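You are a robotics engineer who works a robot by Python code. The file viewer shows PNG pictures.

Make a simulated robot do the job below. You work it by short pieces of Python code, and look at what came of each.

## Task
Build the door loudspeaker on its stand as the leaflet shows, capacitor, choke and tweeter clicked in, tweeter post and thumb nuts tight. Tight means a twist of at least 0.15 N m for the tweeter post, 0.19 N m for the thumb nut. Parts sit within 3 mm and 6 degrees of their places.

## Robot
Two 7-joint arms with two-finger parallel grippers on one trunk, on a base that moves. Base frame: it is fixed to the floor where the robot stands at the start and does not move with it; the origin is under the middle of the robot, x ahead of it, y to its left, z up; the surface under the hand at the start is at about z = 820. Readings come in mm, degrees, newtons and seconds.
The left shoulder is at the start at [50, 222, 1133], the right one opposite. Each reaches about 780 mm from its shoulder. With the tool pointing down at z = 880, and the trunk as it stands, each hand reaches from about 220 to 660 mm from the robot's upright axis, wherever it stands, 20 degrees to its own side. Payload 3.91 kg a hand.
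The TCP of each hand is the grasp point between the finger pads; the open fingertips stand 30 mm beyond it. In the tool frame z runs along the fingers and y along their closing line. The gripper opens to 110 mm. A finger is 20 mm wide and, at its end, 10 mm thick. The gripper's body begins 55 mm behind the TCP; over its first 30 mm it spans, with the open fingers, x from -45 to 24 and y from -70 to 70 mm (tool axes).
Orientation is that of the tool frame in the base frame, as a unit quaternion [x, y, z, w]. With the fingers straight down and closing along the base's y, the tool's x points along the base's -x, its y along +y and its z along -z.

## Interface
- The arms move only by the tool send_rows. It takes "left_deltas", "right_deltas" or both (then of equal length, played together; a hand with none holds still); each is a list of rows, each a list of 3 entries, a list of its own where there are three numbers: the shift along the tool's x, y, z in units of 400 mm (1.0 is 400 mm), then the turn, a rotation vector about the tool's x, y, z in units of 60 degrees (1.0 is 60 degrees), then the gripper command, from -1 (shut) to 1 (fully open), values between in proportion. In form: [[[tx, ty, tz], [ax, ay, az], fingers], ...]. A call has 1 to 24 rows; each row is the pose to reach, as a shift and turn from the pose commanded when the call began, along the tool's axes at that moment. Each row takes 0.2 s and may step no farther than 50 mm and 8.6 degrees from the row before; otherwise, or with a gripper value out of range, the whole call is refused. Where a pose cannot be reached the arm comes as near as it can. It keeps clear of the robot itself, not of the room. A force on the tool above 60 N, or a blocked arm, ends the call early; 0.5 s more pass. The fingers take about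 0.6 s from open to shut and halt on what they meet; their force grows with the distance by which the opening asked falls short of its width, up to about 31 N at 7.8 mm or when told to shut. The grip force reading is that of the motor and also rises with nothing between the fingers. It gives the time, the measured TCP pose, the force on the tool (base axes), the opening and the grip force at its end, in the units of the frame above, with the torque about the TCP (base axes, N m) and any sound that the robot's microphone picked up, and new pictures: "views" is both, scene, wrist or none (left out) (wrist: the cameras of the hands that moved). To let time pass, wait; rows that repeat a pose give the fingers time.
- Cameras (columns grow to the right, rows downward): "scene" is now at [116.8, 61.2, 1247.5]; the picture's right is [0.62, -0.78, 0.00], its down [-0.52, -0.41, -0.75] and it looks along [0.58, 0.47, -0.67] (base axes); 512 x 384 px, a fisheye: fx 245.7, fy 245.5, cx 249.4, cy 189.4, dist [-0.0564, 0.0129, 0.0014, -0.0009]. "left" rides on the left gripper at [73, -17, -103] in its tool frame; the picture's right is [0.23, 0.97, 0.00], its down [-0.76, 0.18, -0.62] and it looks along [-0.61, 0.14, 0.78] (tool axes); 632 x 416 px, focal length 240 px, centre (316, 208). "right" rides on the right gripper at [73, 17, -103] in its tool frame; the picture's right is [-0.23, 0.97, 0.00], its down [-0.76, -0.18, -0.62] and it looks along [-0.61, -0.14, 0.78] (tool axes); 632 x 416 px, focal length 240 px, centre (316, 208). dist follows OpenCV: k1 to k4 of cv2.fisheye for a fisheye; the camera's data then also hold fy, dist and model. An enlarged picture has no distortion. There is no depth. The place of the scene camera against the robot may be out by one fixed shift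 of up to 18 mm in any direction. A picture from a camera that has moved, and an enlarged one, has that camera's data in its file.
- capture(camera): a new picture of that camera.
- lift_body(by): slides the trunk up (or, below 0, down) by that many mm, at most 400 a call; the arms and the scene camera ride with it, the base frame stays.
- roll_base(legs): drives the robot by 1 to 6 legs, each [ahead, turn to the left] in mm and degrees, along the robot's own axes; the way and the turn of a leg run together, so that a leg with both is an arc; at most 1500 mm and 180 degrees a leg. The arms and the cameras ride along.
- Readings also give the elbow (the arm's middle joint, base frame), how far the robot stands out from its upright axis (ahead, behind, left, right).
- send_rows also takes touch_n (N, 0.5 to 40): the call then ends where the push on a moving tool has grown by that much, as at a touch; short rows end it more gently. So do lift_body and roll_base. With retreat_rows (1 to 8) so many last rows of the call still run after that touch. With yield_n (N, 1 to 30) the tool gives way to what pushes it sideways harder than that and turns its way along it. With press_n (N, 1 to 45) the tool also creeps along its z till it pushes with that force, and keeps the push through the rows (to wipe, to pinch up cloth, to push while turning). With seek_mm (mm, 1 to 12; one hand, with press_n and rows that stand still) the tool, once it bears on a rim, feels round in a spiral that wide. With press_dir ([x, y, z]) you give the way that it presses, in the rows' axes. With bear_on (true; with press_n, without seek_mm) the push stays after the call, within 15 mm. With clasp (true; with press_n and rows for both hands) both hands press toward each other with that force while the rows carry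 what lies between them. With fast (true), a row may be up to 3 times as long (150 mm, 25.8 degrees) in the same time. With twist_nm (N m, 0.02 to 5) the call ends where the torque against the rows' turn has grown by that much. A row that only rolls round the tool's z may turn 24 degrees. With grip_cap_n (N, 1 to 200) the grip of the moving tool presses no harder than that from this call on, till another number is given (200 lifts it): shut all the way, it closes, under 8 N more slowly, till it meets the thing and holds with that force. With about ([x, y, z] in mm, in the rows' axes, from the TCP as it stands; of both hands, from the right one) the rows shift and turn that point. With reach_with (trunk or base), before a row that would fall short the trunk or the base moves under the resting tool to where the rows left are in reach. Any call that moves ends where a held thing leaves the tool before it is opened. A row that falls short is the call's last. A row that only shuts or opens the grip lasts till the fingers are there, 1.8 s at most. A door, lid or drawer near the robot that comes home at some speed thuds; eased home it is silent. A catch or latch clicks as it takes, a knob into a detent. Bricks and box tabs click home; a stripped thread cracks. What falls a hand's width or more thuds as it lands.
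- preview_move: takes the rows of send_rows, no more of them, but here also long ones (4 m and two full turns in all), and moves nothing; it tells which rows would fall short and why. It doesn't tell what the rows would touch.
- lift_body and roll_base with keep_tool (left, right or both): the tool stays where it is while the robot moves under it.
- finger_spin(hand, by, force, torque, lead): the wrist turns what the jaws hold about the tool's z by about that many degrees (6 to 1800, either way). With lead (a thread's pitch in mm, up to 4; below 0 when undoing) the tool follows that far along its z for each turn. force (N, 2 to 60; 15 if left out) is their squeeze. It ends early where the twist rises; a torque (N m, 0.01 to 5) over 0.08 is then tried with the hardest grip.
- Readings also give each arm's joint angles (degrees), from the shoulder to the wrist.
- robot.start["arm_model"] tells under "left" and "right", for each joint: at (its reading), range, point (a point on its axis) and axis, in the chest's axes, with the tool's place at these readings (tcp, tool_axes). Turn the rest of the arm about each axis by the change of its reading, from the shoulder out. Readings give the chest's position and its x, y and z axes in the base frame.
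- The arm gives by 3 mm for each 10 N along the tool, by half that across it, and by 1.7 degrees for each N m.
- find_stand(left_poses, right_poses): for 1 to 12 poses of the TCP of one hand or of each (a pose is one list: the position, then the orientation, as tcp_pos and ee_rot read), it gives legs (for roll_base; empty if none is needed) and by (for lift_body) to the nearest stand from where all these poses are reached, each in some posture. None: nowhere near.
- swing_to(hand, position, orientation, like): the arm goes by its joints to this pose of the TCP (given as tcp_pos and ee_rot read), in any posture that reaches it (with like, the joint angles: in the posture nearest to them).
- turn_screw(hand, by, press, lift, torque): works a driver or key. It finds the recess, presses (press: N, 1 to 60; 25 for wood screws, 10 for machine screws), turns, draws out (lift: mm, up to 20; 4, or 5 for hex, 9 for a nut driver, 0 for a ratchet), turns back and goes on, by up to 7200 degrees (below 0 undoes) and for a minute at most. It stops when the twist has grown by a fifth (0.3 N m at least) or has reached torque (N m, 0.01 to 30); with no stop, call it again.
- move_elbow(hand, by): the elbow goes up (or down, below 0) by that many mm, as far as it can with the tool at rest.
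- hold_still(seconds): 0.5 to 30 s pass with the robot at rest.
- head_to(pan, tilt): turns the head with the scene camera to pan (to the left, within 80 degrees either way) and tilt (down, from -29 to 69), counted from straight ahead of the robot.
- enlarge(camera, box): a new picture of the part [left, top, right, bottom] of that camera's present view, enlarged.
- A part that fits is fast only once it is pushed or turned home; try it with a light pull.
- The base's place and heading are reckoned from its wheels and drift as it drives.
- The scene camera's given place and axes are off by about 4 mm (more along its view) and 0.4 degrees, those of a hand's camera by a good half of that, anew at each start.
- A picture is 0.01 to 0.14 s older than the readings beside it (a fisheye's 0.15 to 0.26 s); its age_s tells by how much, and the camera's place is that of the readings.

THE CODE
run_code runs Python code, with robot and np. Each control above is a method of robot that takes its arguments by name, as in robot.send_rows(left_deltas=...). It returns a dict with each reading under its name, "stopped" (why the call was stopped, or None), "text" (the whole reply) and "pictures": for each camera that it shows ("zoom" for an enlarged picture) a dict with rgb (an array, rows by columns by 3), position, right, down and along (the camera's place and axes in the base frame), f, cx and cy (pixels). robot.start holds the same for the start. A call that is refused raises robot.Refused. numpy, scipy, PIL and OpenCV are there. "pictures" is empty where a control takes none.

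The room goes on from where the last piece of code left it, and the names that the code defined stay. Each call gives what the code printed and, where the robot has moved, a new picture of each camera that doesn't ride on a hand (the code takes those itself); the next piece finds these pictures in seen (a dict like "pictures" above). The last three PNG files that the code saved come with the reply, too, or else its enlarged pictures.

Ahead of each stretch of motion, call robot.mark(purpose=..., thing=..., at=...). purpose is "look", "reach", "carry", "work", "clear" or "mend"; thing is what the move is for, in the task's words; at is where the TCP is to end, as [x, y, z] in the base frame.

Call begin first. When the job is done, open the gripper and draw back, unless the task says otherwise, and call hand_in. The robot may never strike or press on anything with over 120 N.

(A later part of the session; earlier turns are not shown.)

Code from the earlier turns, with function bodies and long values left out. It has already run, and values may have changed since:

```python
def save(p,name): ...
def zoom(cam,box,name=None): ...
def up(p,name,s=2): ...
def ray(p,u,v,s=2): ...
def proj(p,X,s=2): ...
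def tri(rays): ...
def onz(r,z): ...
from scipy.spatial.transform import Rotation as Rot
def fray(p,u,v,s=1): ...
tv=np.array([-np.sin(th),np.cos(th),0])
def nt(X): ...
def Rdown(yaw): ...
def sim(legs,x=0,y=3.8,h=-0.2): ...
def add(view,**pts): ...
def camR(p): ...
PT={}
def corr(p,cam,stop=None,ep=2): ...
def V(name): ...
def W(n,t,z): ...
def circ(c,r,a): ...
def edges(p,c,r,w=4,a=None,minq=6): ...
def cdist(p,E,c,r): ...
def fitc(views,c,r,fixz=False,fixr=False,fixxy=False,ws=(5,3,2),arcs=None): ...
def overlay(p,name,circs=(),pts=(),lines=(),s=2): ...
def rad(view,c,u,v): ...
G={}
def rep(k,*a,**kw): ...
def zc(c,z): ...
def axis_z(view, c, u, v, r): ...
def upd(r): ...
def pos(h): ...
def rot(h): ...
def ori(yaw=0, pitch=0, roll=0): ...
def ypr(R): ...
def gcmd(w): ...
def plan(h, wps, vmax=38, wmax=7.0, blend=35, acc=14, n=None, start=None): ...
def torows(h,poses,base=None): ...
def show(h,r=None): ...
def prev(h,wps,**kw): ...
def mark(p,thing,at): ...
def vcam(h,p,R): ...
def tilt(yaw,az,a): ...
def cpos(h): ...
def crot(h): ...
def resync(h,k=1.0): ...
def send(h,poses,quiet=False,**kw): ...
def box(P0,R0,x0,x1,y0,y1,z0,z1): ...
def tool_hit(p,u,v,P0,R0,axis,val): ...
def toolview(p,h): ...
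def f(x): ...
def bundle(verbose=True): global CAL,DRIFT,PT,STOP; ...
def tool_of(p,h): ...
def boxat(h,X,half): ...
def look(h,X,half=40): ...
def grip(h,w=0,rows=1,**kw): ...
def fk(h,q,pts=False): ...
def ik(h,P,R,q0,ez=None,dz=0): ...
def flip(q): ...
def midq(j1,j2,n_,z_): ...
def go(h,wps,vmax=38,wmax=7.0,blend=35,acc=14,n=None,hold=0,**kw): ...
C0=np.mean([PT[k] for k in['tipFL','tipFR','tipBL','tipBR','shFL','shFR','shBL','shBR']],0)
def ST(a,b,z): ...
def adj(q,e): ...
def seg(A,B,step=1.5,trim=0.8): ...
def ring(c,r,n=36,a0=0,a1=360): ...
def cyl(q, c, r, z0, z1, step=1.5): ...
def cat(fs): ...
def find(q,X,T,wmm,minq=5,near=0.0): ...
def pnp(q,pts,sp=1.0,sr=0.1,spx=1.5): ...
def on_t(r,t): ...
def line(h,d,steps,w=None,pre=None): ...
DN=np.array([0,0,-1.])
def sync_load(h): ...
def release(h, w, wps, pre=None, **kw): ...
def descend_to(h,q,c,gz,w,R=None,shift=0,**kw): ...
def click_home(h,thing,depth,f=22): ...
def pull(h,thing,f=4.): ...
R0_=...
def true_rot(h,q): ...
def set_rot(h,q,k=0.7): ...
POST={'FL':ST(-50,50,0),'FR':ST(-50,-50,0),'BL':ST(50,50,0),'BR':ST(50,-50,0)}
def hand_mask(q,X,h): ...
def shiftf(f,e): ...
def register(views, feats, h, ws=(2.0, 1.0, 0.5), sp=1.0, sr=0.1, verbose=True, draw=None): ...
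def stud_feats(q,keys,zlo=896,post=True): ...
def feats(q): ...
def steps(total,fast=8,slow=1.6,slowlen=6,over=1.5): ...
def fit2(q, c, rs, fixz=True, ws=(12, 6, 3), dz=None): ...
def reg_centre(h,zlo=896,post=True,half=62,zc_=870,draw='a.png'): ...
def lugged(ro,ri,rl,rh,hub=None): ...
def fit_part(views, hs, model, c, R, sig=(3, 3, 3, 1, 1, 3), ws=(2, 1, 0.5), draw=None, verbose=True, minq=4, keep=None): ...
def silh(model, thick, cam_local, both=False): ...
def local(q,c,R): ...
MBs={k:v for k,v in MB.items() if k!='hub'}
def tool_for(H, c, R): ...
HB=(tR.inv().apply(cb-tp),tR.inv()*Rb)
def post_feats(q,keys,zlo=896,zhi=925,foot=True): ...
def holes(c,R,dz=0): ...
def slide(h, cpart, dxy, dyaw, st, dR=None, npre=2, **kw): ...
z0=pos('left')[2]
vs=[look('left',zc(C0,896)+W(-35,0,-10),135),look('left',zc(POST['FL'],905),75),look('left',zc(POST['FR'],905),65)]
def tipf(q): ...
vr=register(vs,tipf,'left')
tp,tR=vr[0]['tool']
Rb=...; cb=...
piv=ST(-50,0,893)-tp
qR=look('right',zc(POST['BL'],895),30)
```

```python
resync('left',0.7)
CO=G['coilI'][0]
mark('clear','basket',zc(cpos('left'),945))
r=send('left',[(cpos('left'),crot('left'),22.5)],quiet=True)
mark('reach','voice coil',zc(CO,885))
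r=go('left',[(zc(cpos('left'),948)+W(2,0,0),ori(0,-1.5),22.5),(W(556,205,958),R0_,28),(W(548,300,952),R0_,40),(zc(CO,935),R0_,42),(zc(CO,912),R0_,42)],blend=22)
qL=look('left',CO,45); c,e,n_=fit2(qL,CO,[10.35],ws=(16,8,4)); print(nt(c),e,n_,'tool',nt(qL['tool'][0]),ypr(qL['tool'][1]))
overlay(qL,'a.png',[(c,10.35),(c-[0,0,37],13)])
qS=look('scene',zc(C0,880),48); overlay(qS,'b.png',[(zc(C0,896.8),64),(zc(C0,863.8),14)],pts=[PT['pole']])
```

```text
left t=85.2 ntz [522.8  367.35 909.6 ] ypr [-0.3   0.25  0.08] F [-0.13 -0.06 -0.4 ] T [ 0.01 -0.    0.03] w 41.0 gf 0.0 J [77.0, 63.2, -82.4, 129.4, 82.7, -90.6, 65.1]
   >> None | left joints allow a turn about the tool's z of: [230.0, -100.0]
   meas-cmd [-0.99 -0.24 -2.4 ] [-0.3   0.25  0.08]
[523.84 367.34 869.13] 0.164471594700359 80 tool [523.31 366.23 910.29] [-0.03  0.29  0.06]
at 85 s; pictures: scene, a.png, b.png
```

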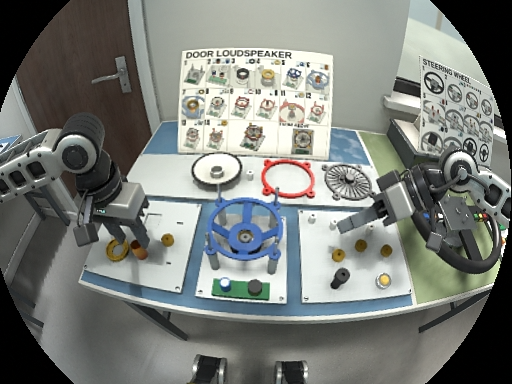

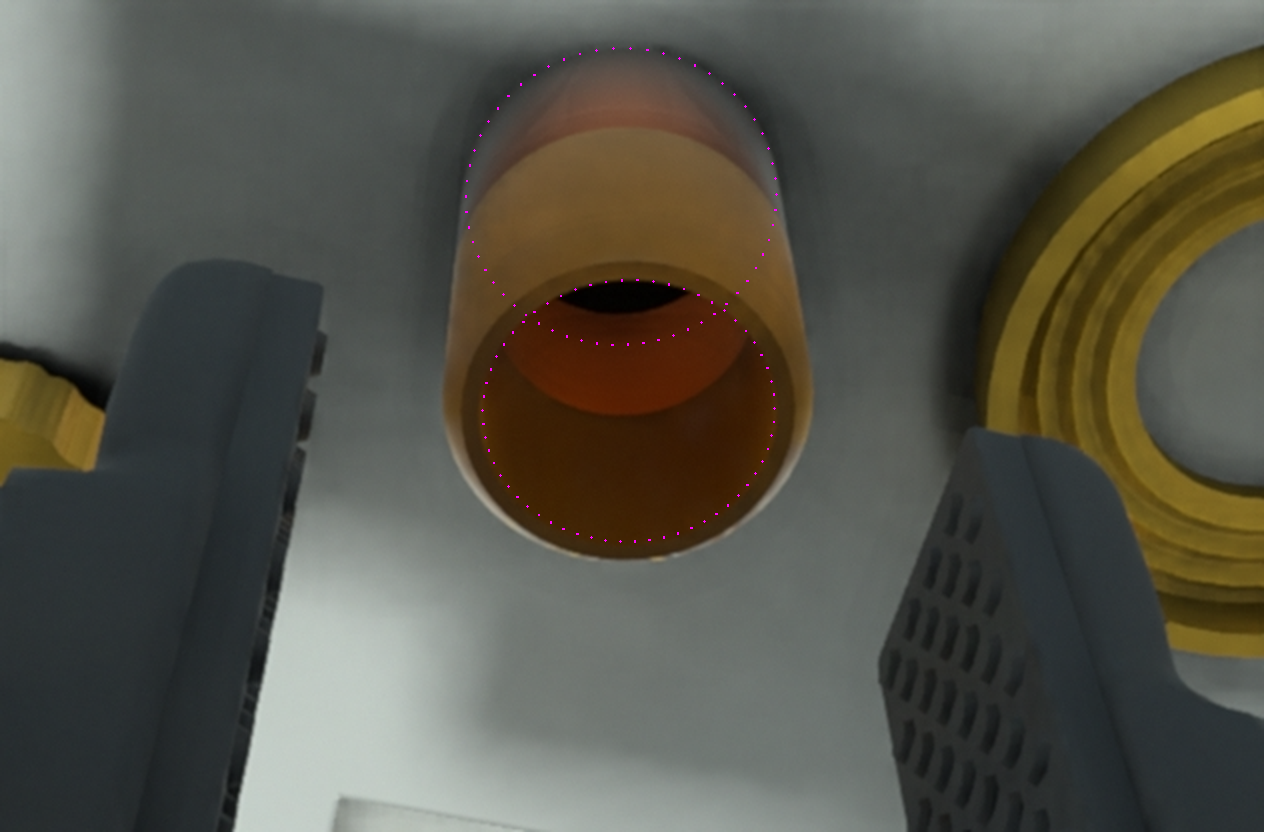

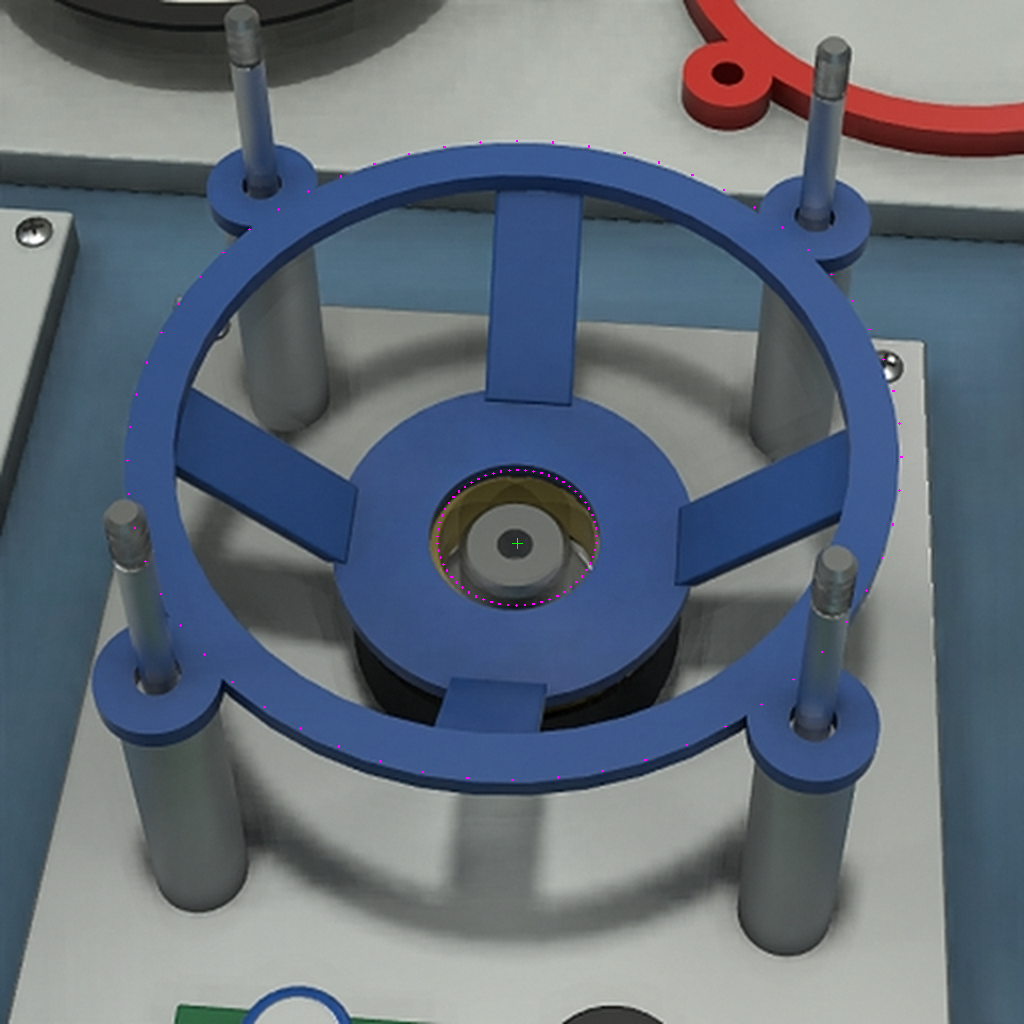

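```python
set_rot('left',qL)
r=descend_to('left',qL,c,c[2]-16+30,38,R0_)
r=grip('left',19.5)
qL=look('left',CO-[0,0,8],52); c,e,n_=fit2(qL,c,[10.35,11.75],ws=(8,4,3)); HELD=qL['tool'][1].inv().apply(c-qL['tool'][0]); print(nt(c),e,n_,'in tool',HELD,ypr(qL['tool'][1]))
overlay(qL,'c.png',[(c,10.35),(c,11.75),(c-[0,0,37],13)])
p0=cpos('left'); hov=zc(C0,921)-np.r_[R0_.apply(HELD)[:2],0]
mark('carry','voice coil',hov)
r=go('left',[(p0+[0,0,60],),(W(568,310,965),),(hov+W(0,0,45),),(hov,)],blend=25)
vs=reg_centre('left',zlo=903,post=False,half=62,zc_=885); q=vs[2]
c,e,n_=fit2(q,q['tool'][0]+q['tool'][1].apply(HELD),[10.35,11.75],ws=(6,4,3)); print('coil',nt(c),e,n_,'off',nt(C0-c),ypr(q['tool'][1]))
overlay(q,'a.png',[(c,10.35),(c-[0,0,37],13),(zc(C0,860.4),8.6),(zc(C0,864.4),15)])
qR=look('right',zc(C0,882),45); overlay(qR,'b.png',[(c,11.75),(c-[0,0,38],12),(zc(C0,860.4),8.6),(zc(C0,864.4),15)])
```

```text
left t=86.2 ntz [523.74 367.34 882.6 ] ypr [-0.19 -0.23  0.04] F [ 0.28 -0.42 -0.9 ] T [0.01 0.02 0.03] w 38.5 gf 0.0 J [73.6, 62.9, -84.3, 127.9, 78.9, -87.7, 64.3]
   >> None | left joints allow a turn about the tool's z of: [230.0, -110.0]
   meas-cmd [-0.1  -0.   -0.53] [-0.19 -0.23  0.04]
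left t=86.9 ntz [523.74 367.34 882.5 ] ypr [-0.07 -0.25 -0.07] F [-0.78  0.49 -0.3 ] T [-0.01  0.01 -0.02] w 25.4 gf 21.9 J [73.6, 62.9, -84.3, 127.9, 78.9, -87.7, 64.4]
   >> None | left joints allow a turn about the tool's z of: [230.0, -110.0]
   meas-cmd [-0.1  -0.   -0.63] [-0.07 -0.25 -0.07]
[524.19 366.66 869.13] 0.07700027603196968 222 in tool [ 0.8  -0.04 13.05] [ 0.01 -0.26 -0.  ]
left t=89.5 ntz [571.   168.87 921.3 ] ypr [-0.19 -0.34  0.06] F [0.17 0.47 0.1 ] T [ 0.01  0.04 -0.02] w 25.5 gf 18.8 J [82.4, 21.0, -85.7, 105.4, 83.8, -93.4, 83.4]
   >> None | left joints allow a turn about the tool's z of: [250.0, -90.0]
   meas-cmd [0.66 0.69 0.3 ] [-0.19 -0.34  0.06]
reg left [-1.85  0.84 -0.79] [-0.01  0.04  0.06] {'0FLsa': (11, 0.0), '0FLsb': (14, 0.05), '0FLta': (8, -0.12), '0FLtb': (8, 0.09), '0FLtip': (20, 0.0), '1FRsa': (12, -0.01), '1FRsb': (11, 0.02), '1FRta': (8, -0.32), '1FRtb': (8, 0.15), '1FRtip': (20, 0.04)}
coil [569.65 168.73 907.72] 0.07671887757928175 161 off [  -0.1    -0.59 -907.72] [-0.06 -0.29  0.09]
at 90 s; pictures: scene, c.png, a.png, b.png
```

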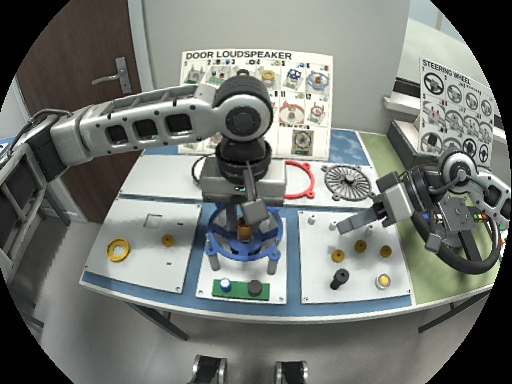

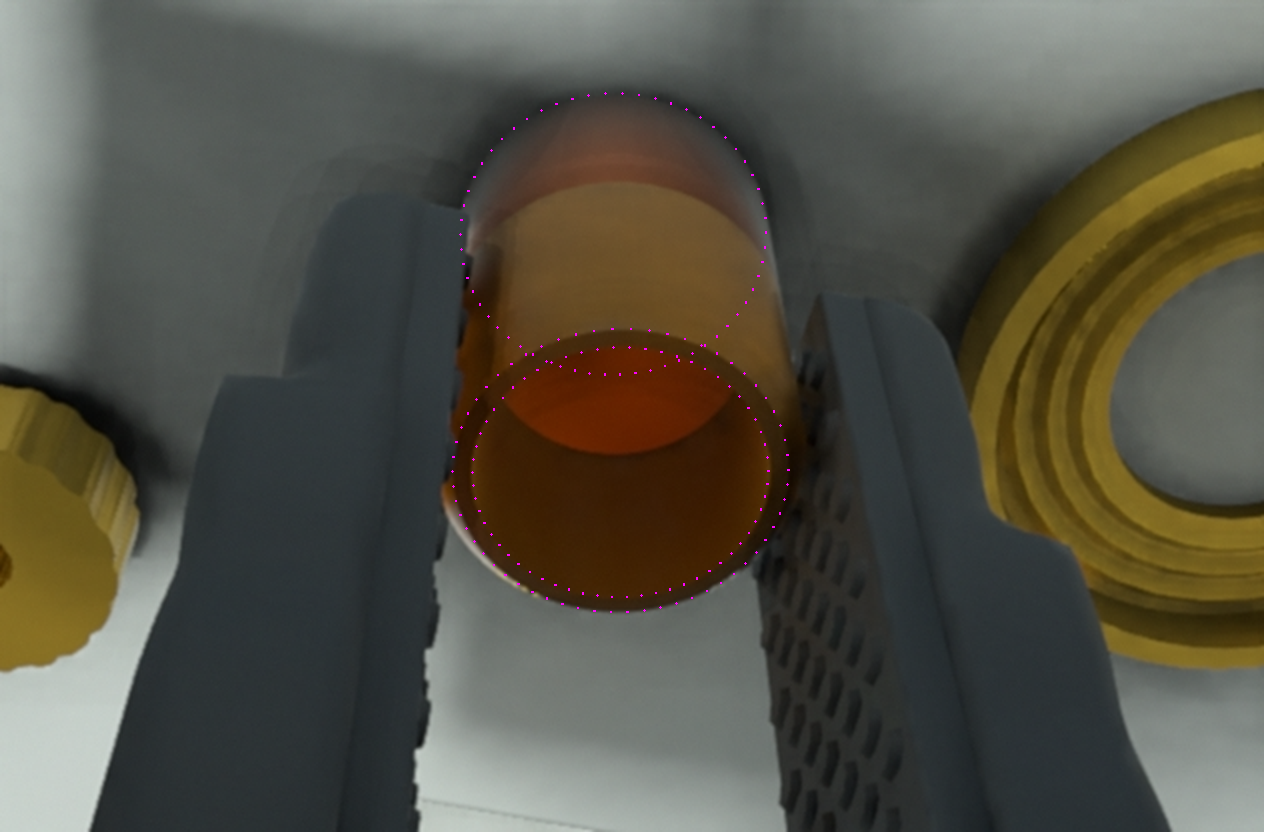

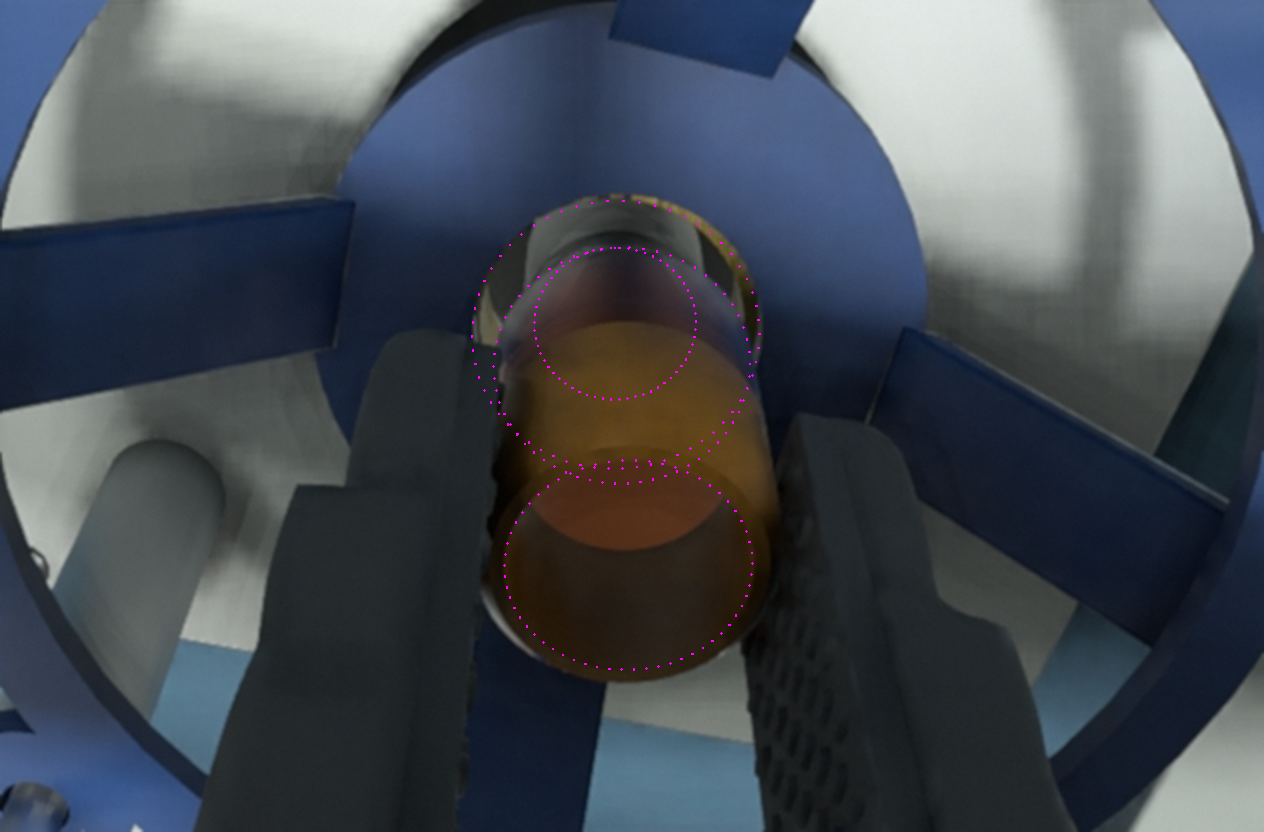

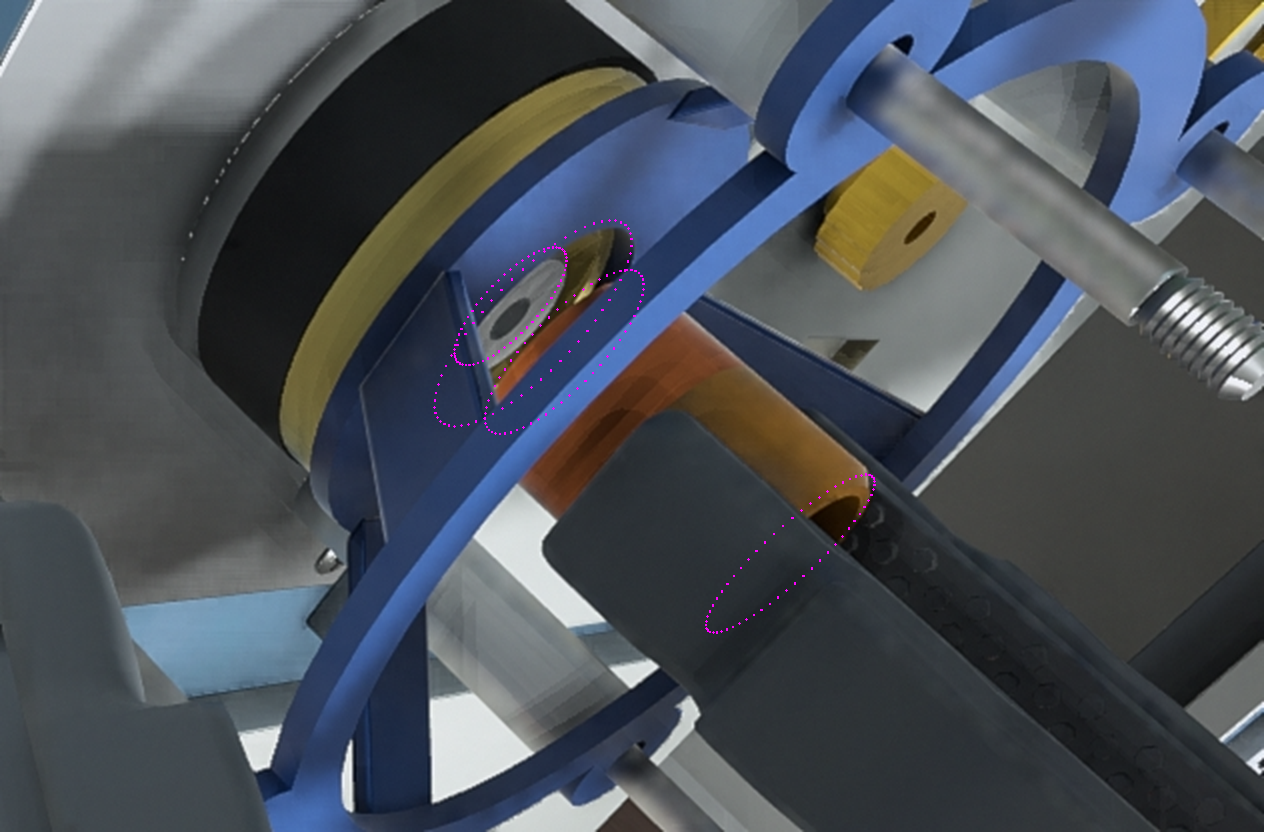

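```python
z0=pos('left')[2]
mark('carry','voice coil',cpos('left')+W(0,-.6,-25))
r=send('left',line('left',DN,[2,4.5,7,9,10.5,12,14,16.5,19,21.5,23.5,25,26.3,27.5],pre=W(0,-.6,0)),touch_n=4); print('sank',z0-pos('left')[2])
vs=reg_centre('left',zlo=903,post=False,half=70,zc_=870,draw=None); q=vs[2]
c,e,n_=fit2(q,q['tool'][0]+q['tool'][1].apply(HELD),[10.35,11.75],ws=(6,4,3)); print('coil',nt(c),e,n_,'off',nt(C0-c),ypr(q['tool'][1]))
overlay(q,'a.png',[(c,10.35),(zc(C0,864.4),15)])
```

```text
left t=92.2 ntz [571.2  169.43 903.5 ] ypr [-0.19 -0.34  0.06] F [-0.41  0.35  0.1 ] T [-0.02  0.02 -0.03] w 25.5 gf 18.7 J [80.4, 21.0, -87.0, 105.0, 81.6, -91.9, 83.1]
   >> stopped in row 11 (left hand): the force on the tool changed by as much as was asked; the commanded pose now lies on the row's line, as far along as the tool got | left joints allow a turn about the tool's z of: [250.0, -90.0] / stopped in row 11 (left hand): the force on the tool changed by as much as was asked; the commanded pose now lies on the row's line, as far along as the tool got
   meas-cmd [ 0.86  1.86 10.  ] [-0.19 -0.34  0.06]
sank 17.799999999999955
reg left [-1.27  0.05 -0.04] [-0.02  0.01  0.09] {'0FLsa': (13, -0.0), '0FLsb': (14, 0.04), '0FLta': (8, -0.04), '0FLtb': (8, 0.1), '0FLtip': (20, -0.02), '1FRsa': (9, 0.02), '1FRsb': (8, -0.0), '1FRta': (8, -0.19), '1FRtb': (8, 0.13), '1FRtip': (20, 0.07)}
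coil [569.73 168.54 889.48] 0.09961291030936614 207 off [  -0.18   -0.4  -889.48] [-0.1  -0.35  0.05]
at 92 s; pictures: scene, a.png
```

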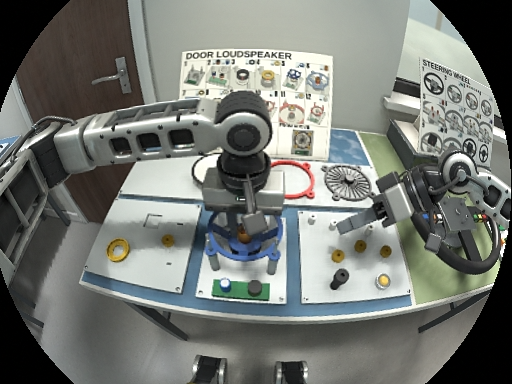

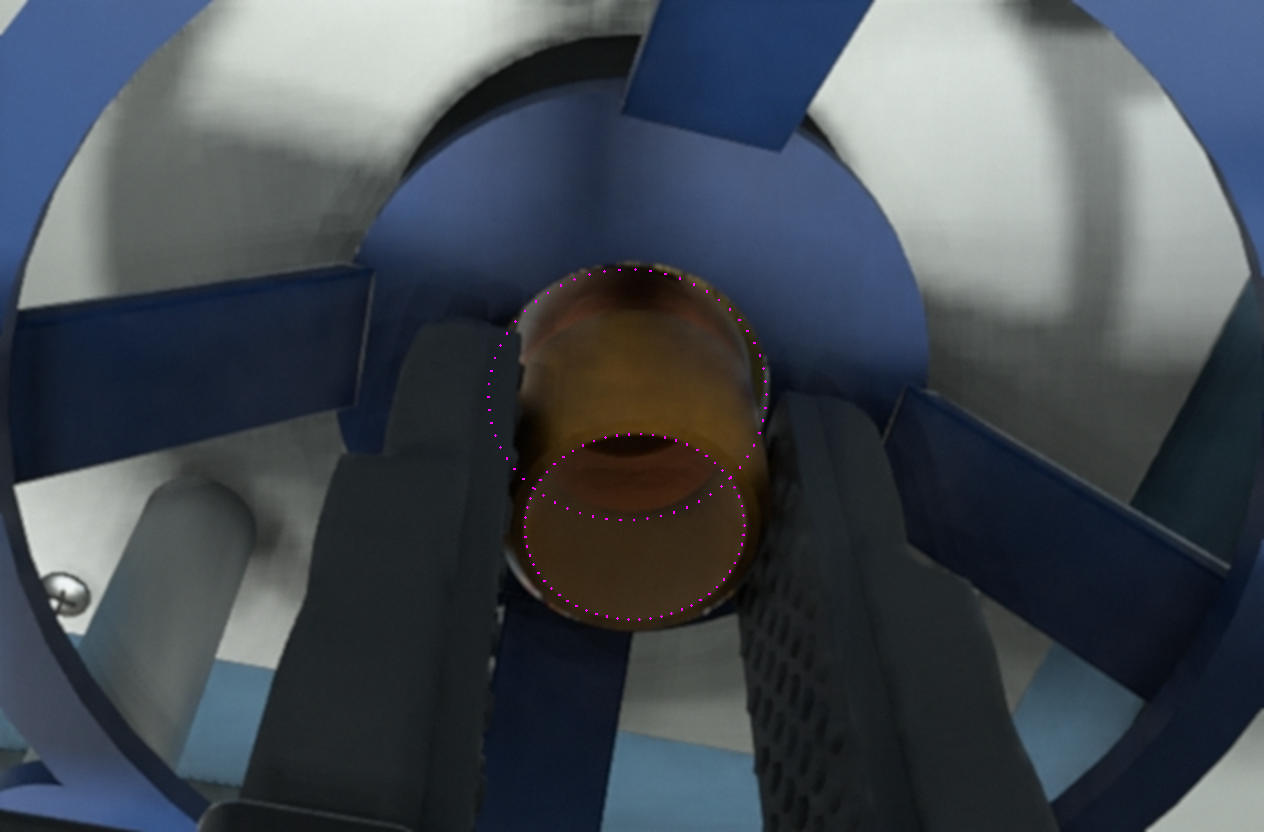

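```python
up(zoom('scene',[180,92,214,126]),'a.png')
up(look('scene',zc(CO,831),25),'b.png')
qR=look('right',zc(C0,872),35); overlay(qR,'c.png',[(c,11.75),(c-[0,0,22],13),(zc(C0,864.4),15)])
o=V('s_left'); print('colour line z',axis_z('s_left',CO,440,628,13))
```

```text
colour line z 848.6666368985234
at 92 s; pictures: a.png, b.png, c.png
```

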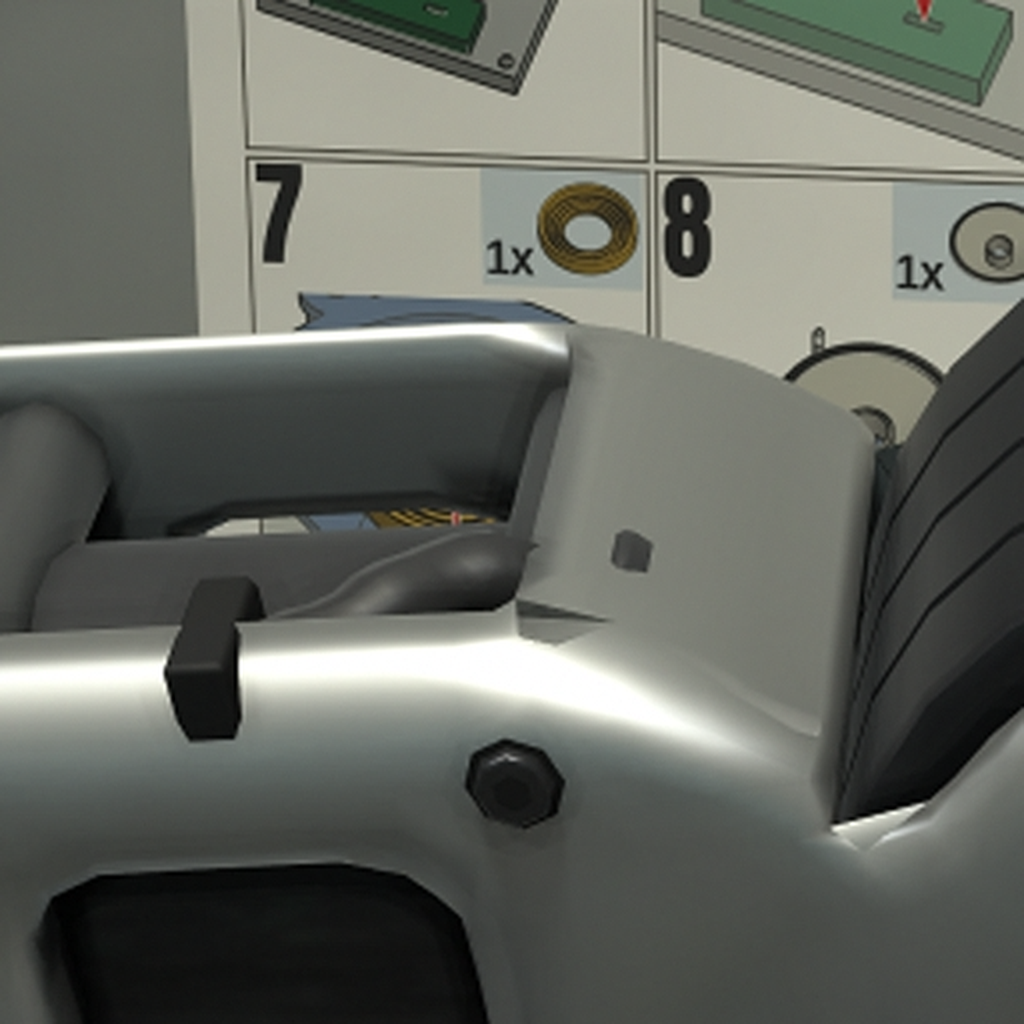

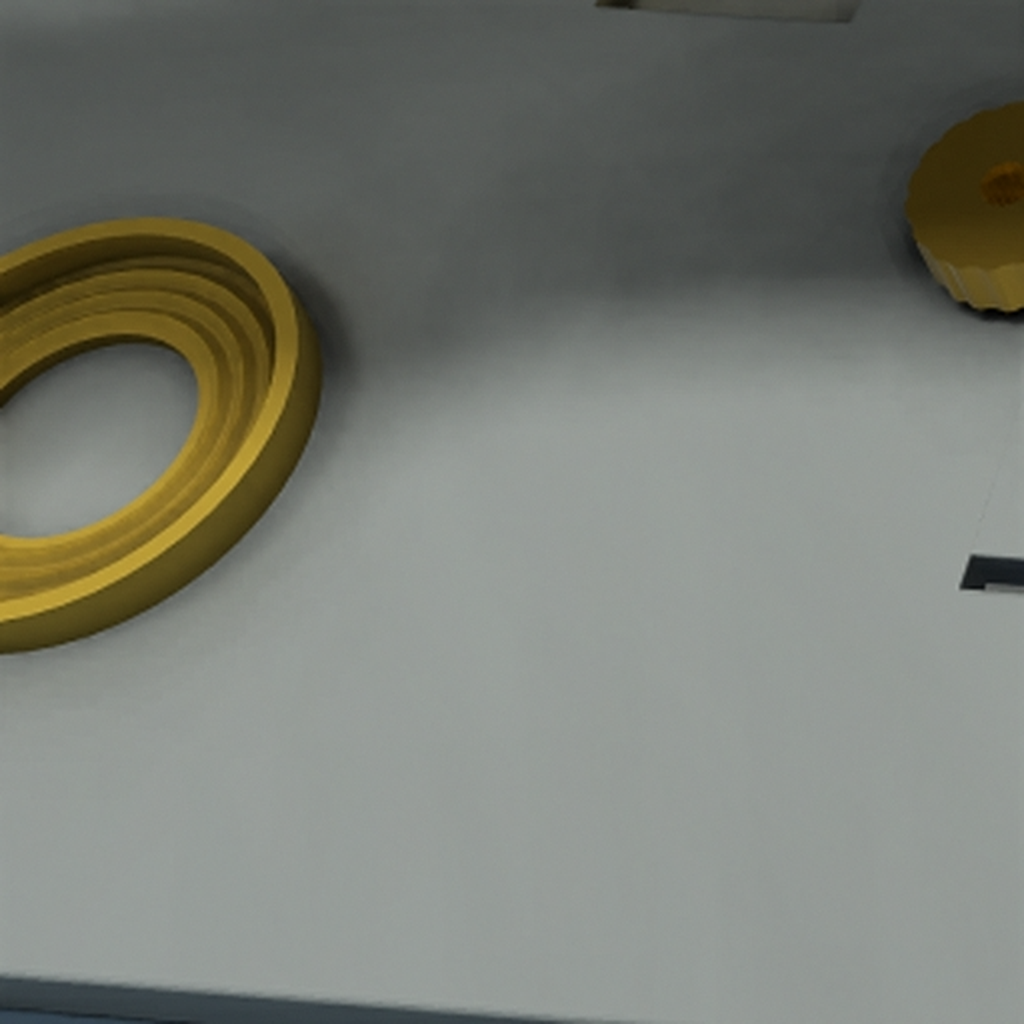

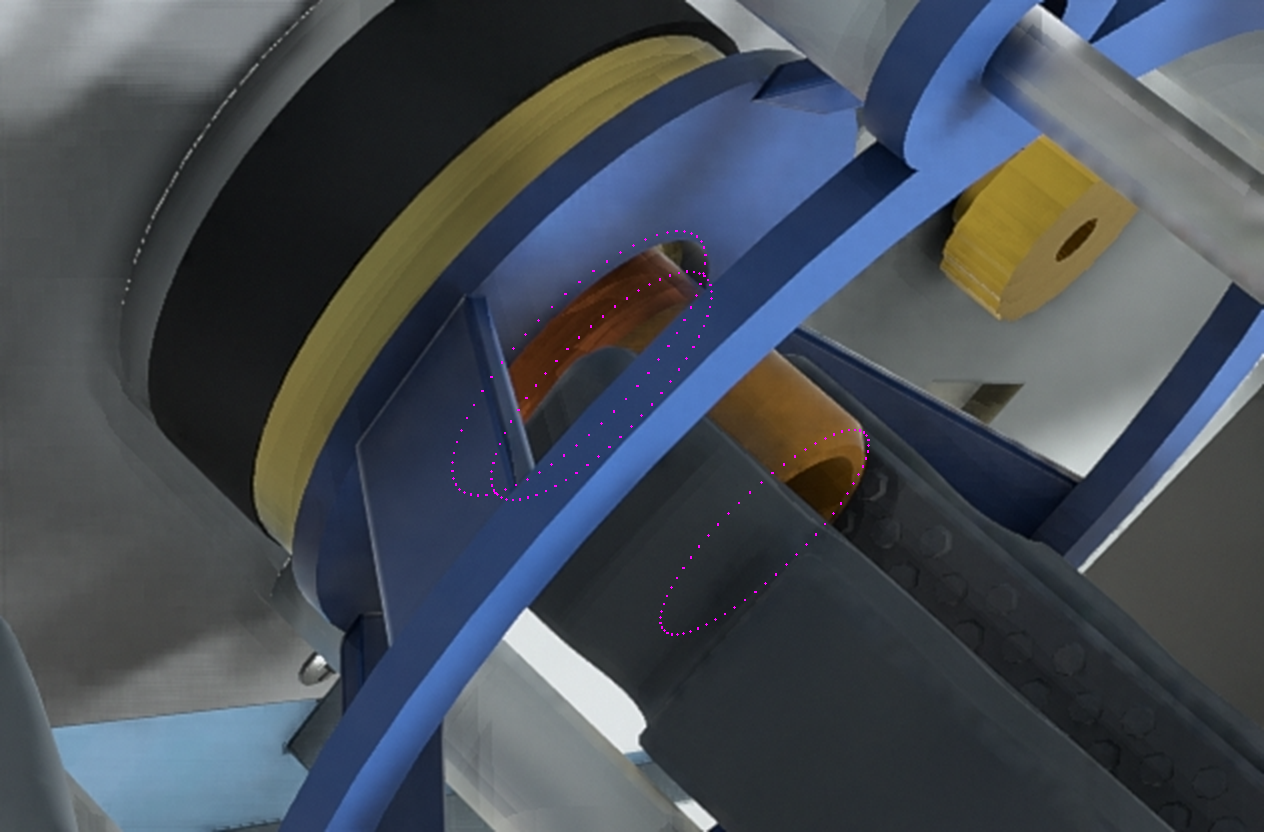

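```python
z1=pos('left')[2]
mark('work','voice coil',cpos('left')+W(-.2,-.4,-8))
r=send('left',line('left',DN,[0.8,2,3.2,4.4,5.6,6.8,8,9.2,10.4],pre=W(-.15,-.45,0)),touch_n=7); print('sank',z1-pos('left')[2])
vs=reg_centre('left',zlo=903,post=False,half=70,zc_=870,draw=None); q=vs[2]
c,e,n_=fit2(q,q['tool'][0]+q['tool'][1].apply(HELD),[10.35,11.75],ws=(6,4,3)); print('coil',nt(c),e,n_,'off',nt(C0-c),ypr(q['tool'][1]))
overlay(q,'a.png',[(c,10.35),(zc(C0,864.4),15)])
qR=look('right',zc(C0,872),35); overlay(qR,'c.png',[(c,11.75),(zc(C0,864.4),15)])
```

```text
left t=94.8 ntz [570.39 168.34 896.  ] ypr [-0.19 -0.34  0.06] F [-0.21  0.92  0.1 ] T [-0.02 -0.    0.02] w 25.5 gf 19.0 J [79.7, 21.0, -87.5, 104.8, 80.6, -91.3, 82.9]
   >> stopped in row 9 (left hand): the force on the tool changed by as much as was asked; the commanded pose now lies on the row's line, as far along as the tool got | left joints allow a turn about the tool's z of: [250.0, -90.0] / stopped in row 9 (left hand): the force on the tool changed by as much as was asked; the commanded pose now lies on the row's line, as far along as the tool got
   meas-cmd [-0.66 -0.64  2.9 ] [0. 0. 0.]
sank 7.5
reg left [-1.16  0.67 -1.55] [-0.    0.03 -0.02] {'0FLsa': (13, -0.03), '0FLsb': (14, 0.02), '0FLta': (8, -0.07), '0FLtb': (7, 0.06), '0FLtip': (20, -0.0), '1FRsa': (8, -0.02), '1FRsb': (3, -0.03), '1FRta': (8, -0.06), '1FRtb': (8, 0.23), '1FRtip': (20, -0.02)}
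coil [570.04 168.24 882.49] 0.10538832011215682 199 off [  -0.49   -0.1  -882.49] [-0.04 -0.25  0.01]
at 95 s; pictures: scene, a.png, c.png
```

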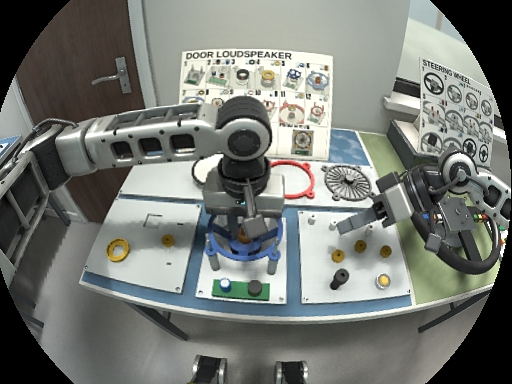

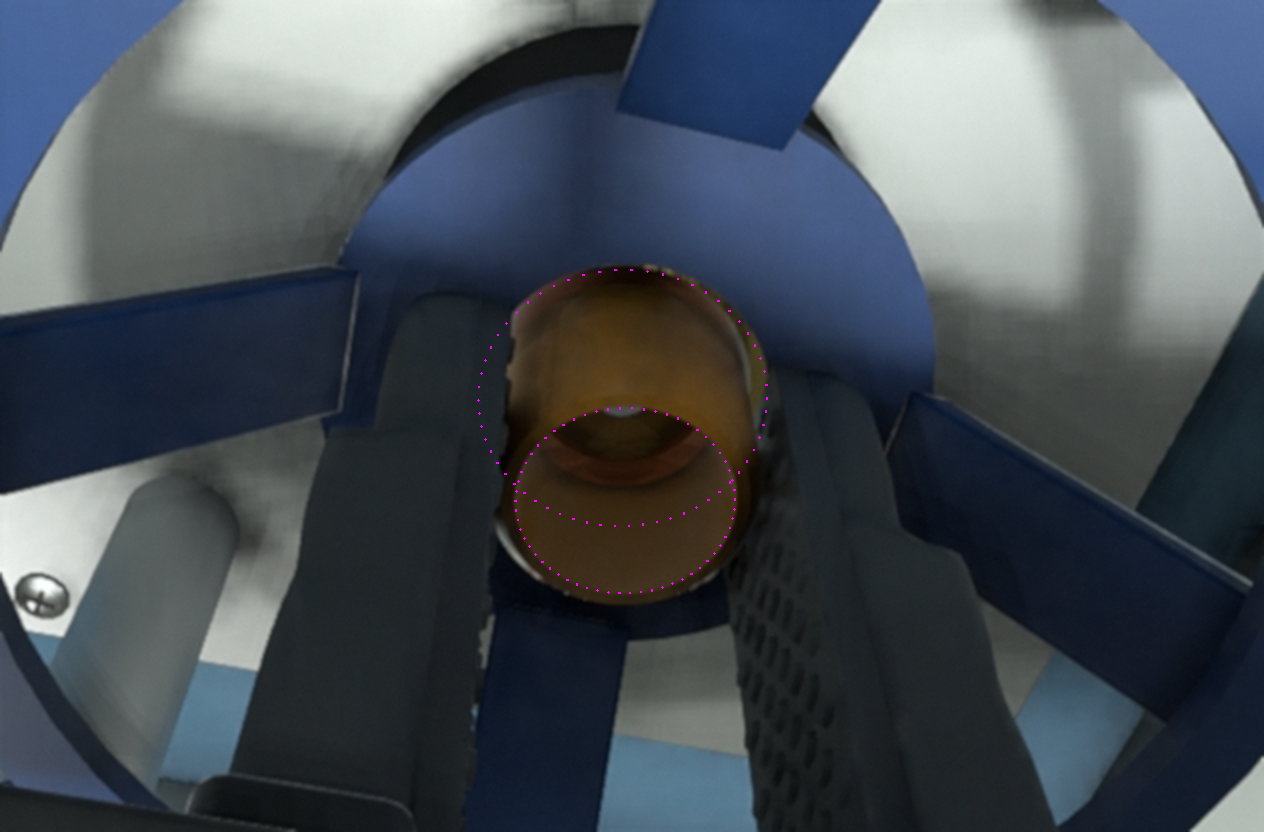

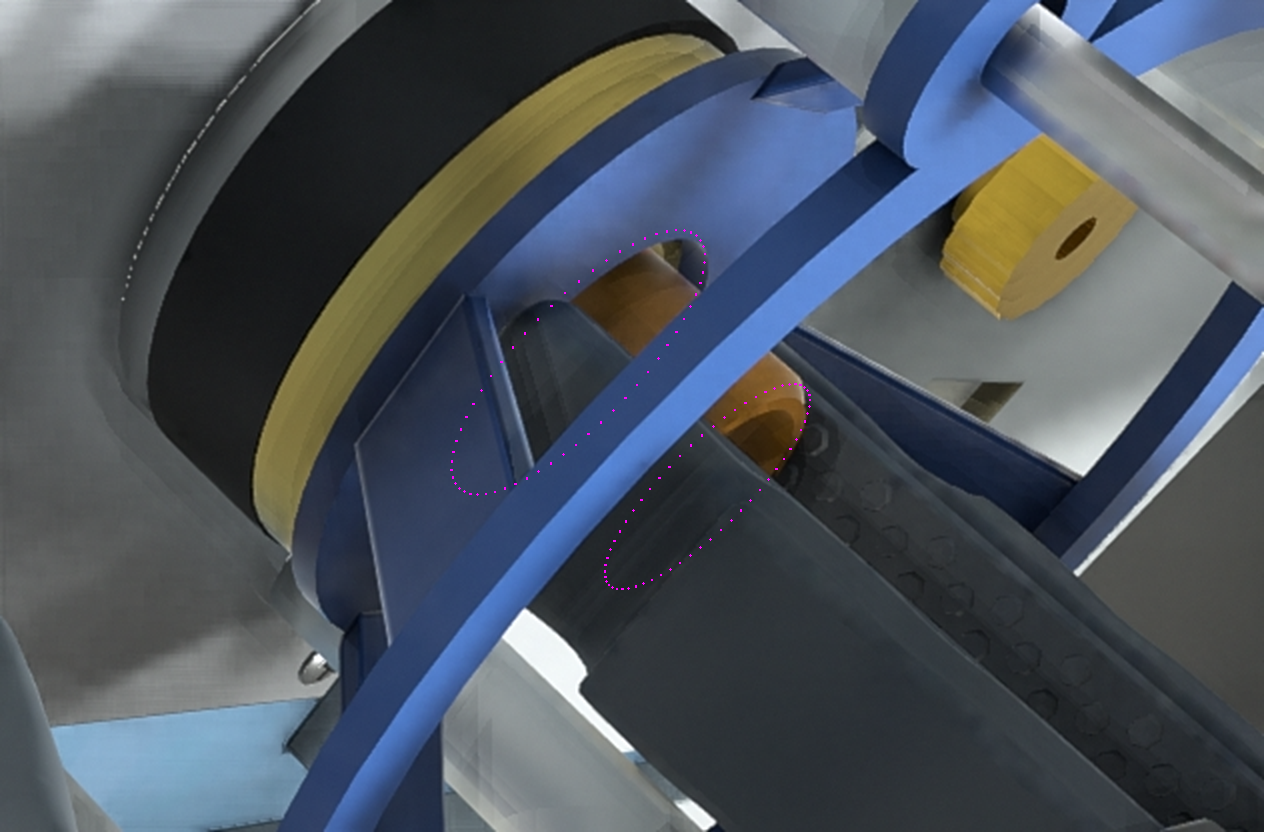

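```python
SP=G['spiO'][0]; R45=ori(-45)
mark('clear','voice coil',zc(C0,945))
r=send('left',[(cpos('left')+[0,0,.5],crot('left'),33)],quiet=True)
mark('reach','spider',zc(SP,863))
r=go('left',[(zc(cpos('left'),948),R0_,33),(W(570,285,950),ori(-8),45),(zc(SP,925)+W(4,-10,0),R45,70),(zc(SP,886),R45,70)],blend=30)
qL=look('left',SP,66); c,e,n_=fit2(qL,SP,[27.5,14],dz=[0,-5.7]); print(nt(c),e,n_,'tool',nt(qL['tool'][0]),ypr(qL['tool'][1]))
c2,e,n_=fit2(qL,c,[27.5,14],dz=[0,-5.7],fixz=False,ws=(4,3)); print('free z',nt(c2),e)
overlay(qL,'a.png',[(c,27.5),(c-[0,0,5.7],14)])
qR=look('right',zc(C0,872),35); overlay(qR,'c.png',[(zc(C0,882.5),11.75),(zc(C0,864.4),15)])
```

```text
left t=98.5 ntz [521.45 427.05 884.7 ] ypr [-44.71   0.25  -0.06] F [-0.33 -0.63  0.  ] T [-0.01  0.   -0.01] w 69.9 gf 0.0 J [72.7, 74.2, -83.9, 127.0, 79.8, -84.2, 7.9]
   >> None | left joints allow a turn about the tool's z of: [180.0, -160.0]
   meas-cmd [-1.98 -0.98 -1.3 ] [ 0.29  0.25 -0.06]
[523.69 426.38 839.  ] 0.12076447674768787 240 tool [522.75 426.39 884.74] [-44.67   0.19  -0.02]
free z [524.01 426.2  838.32] 0.06225697536552133
at 98 s; pictures: scene, a.png, c.png
```

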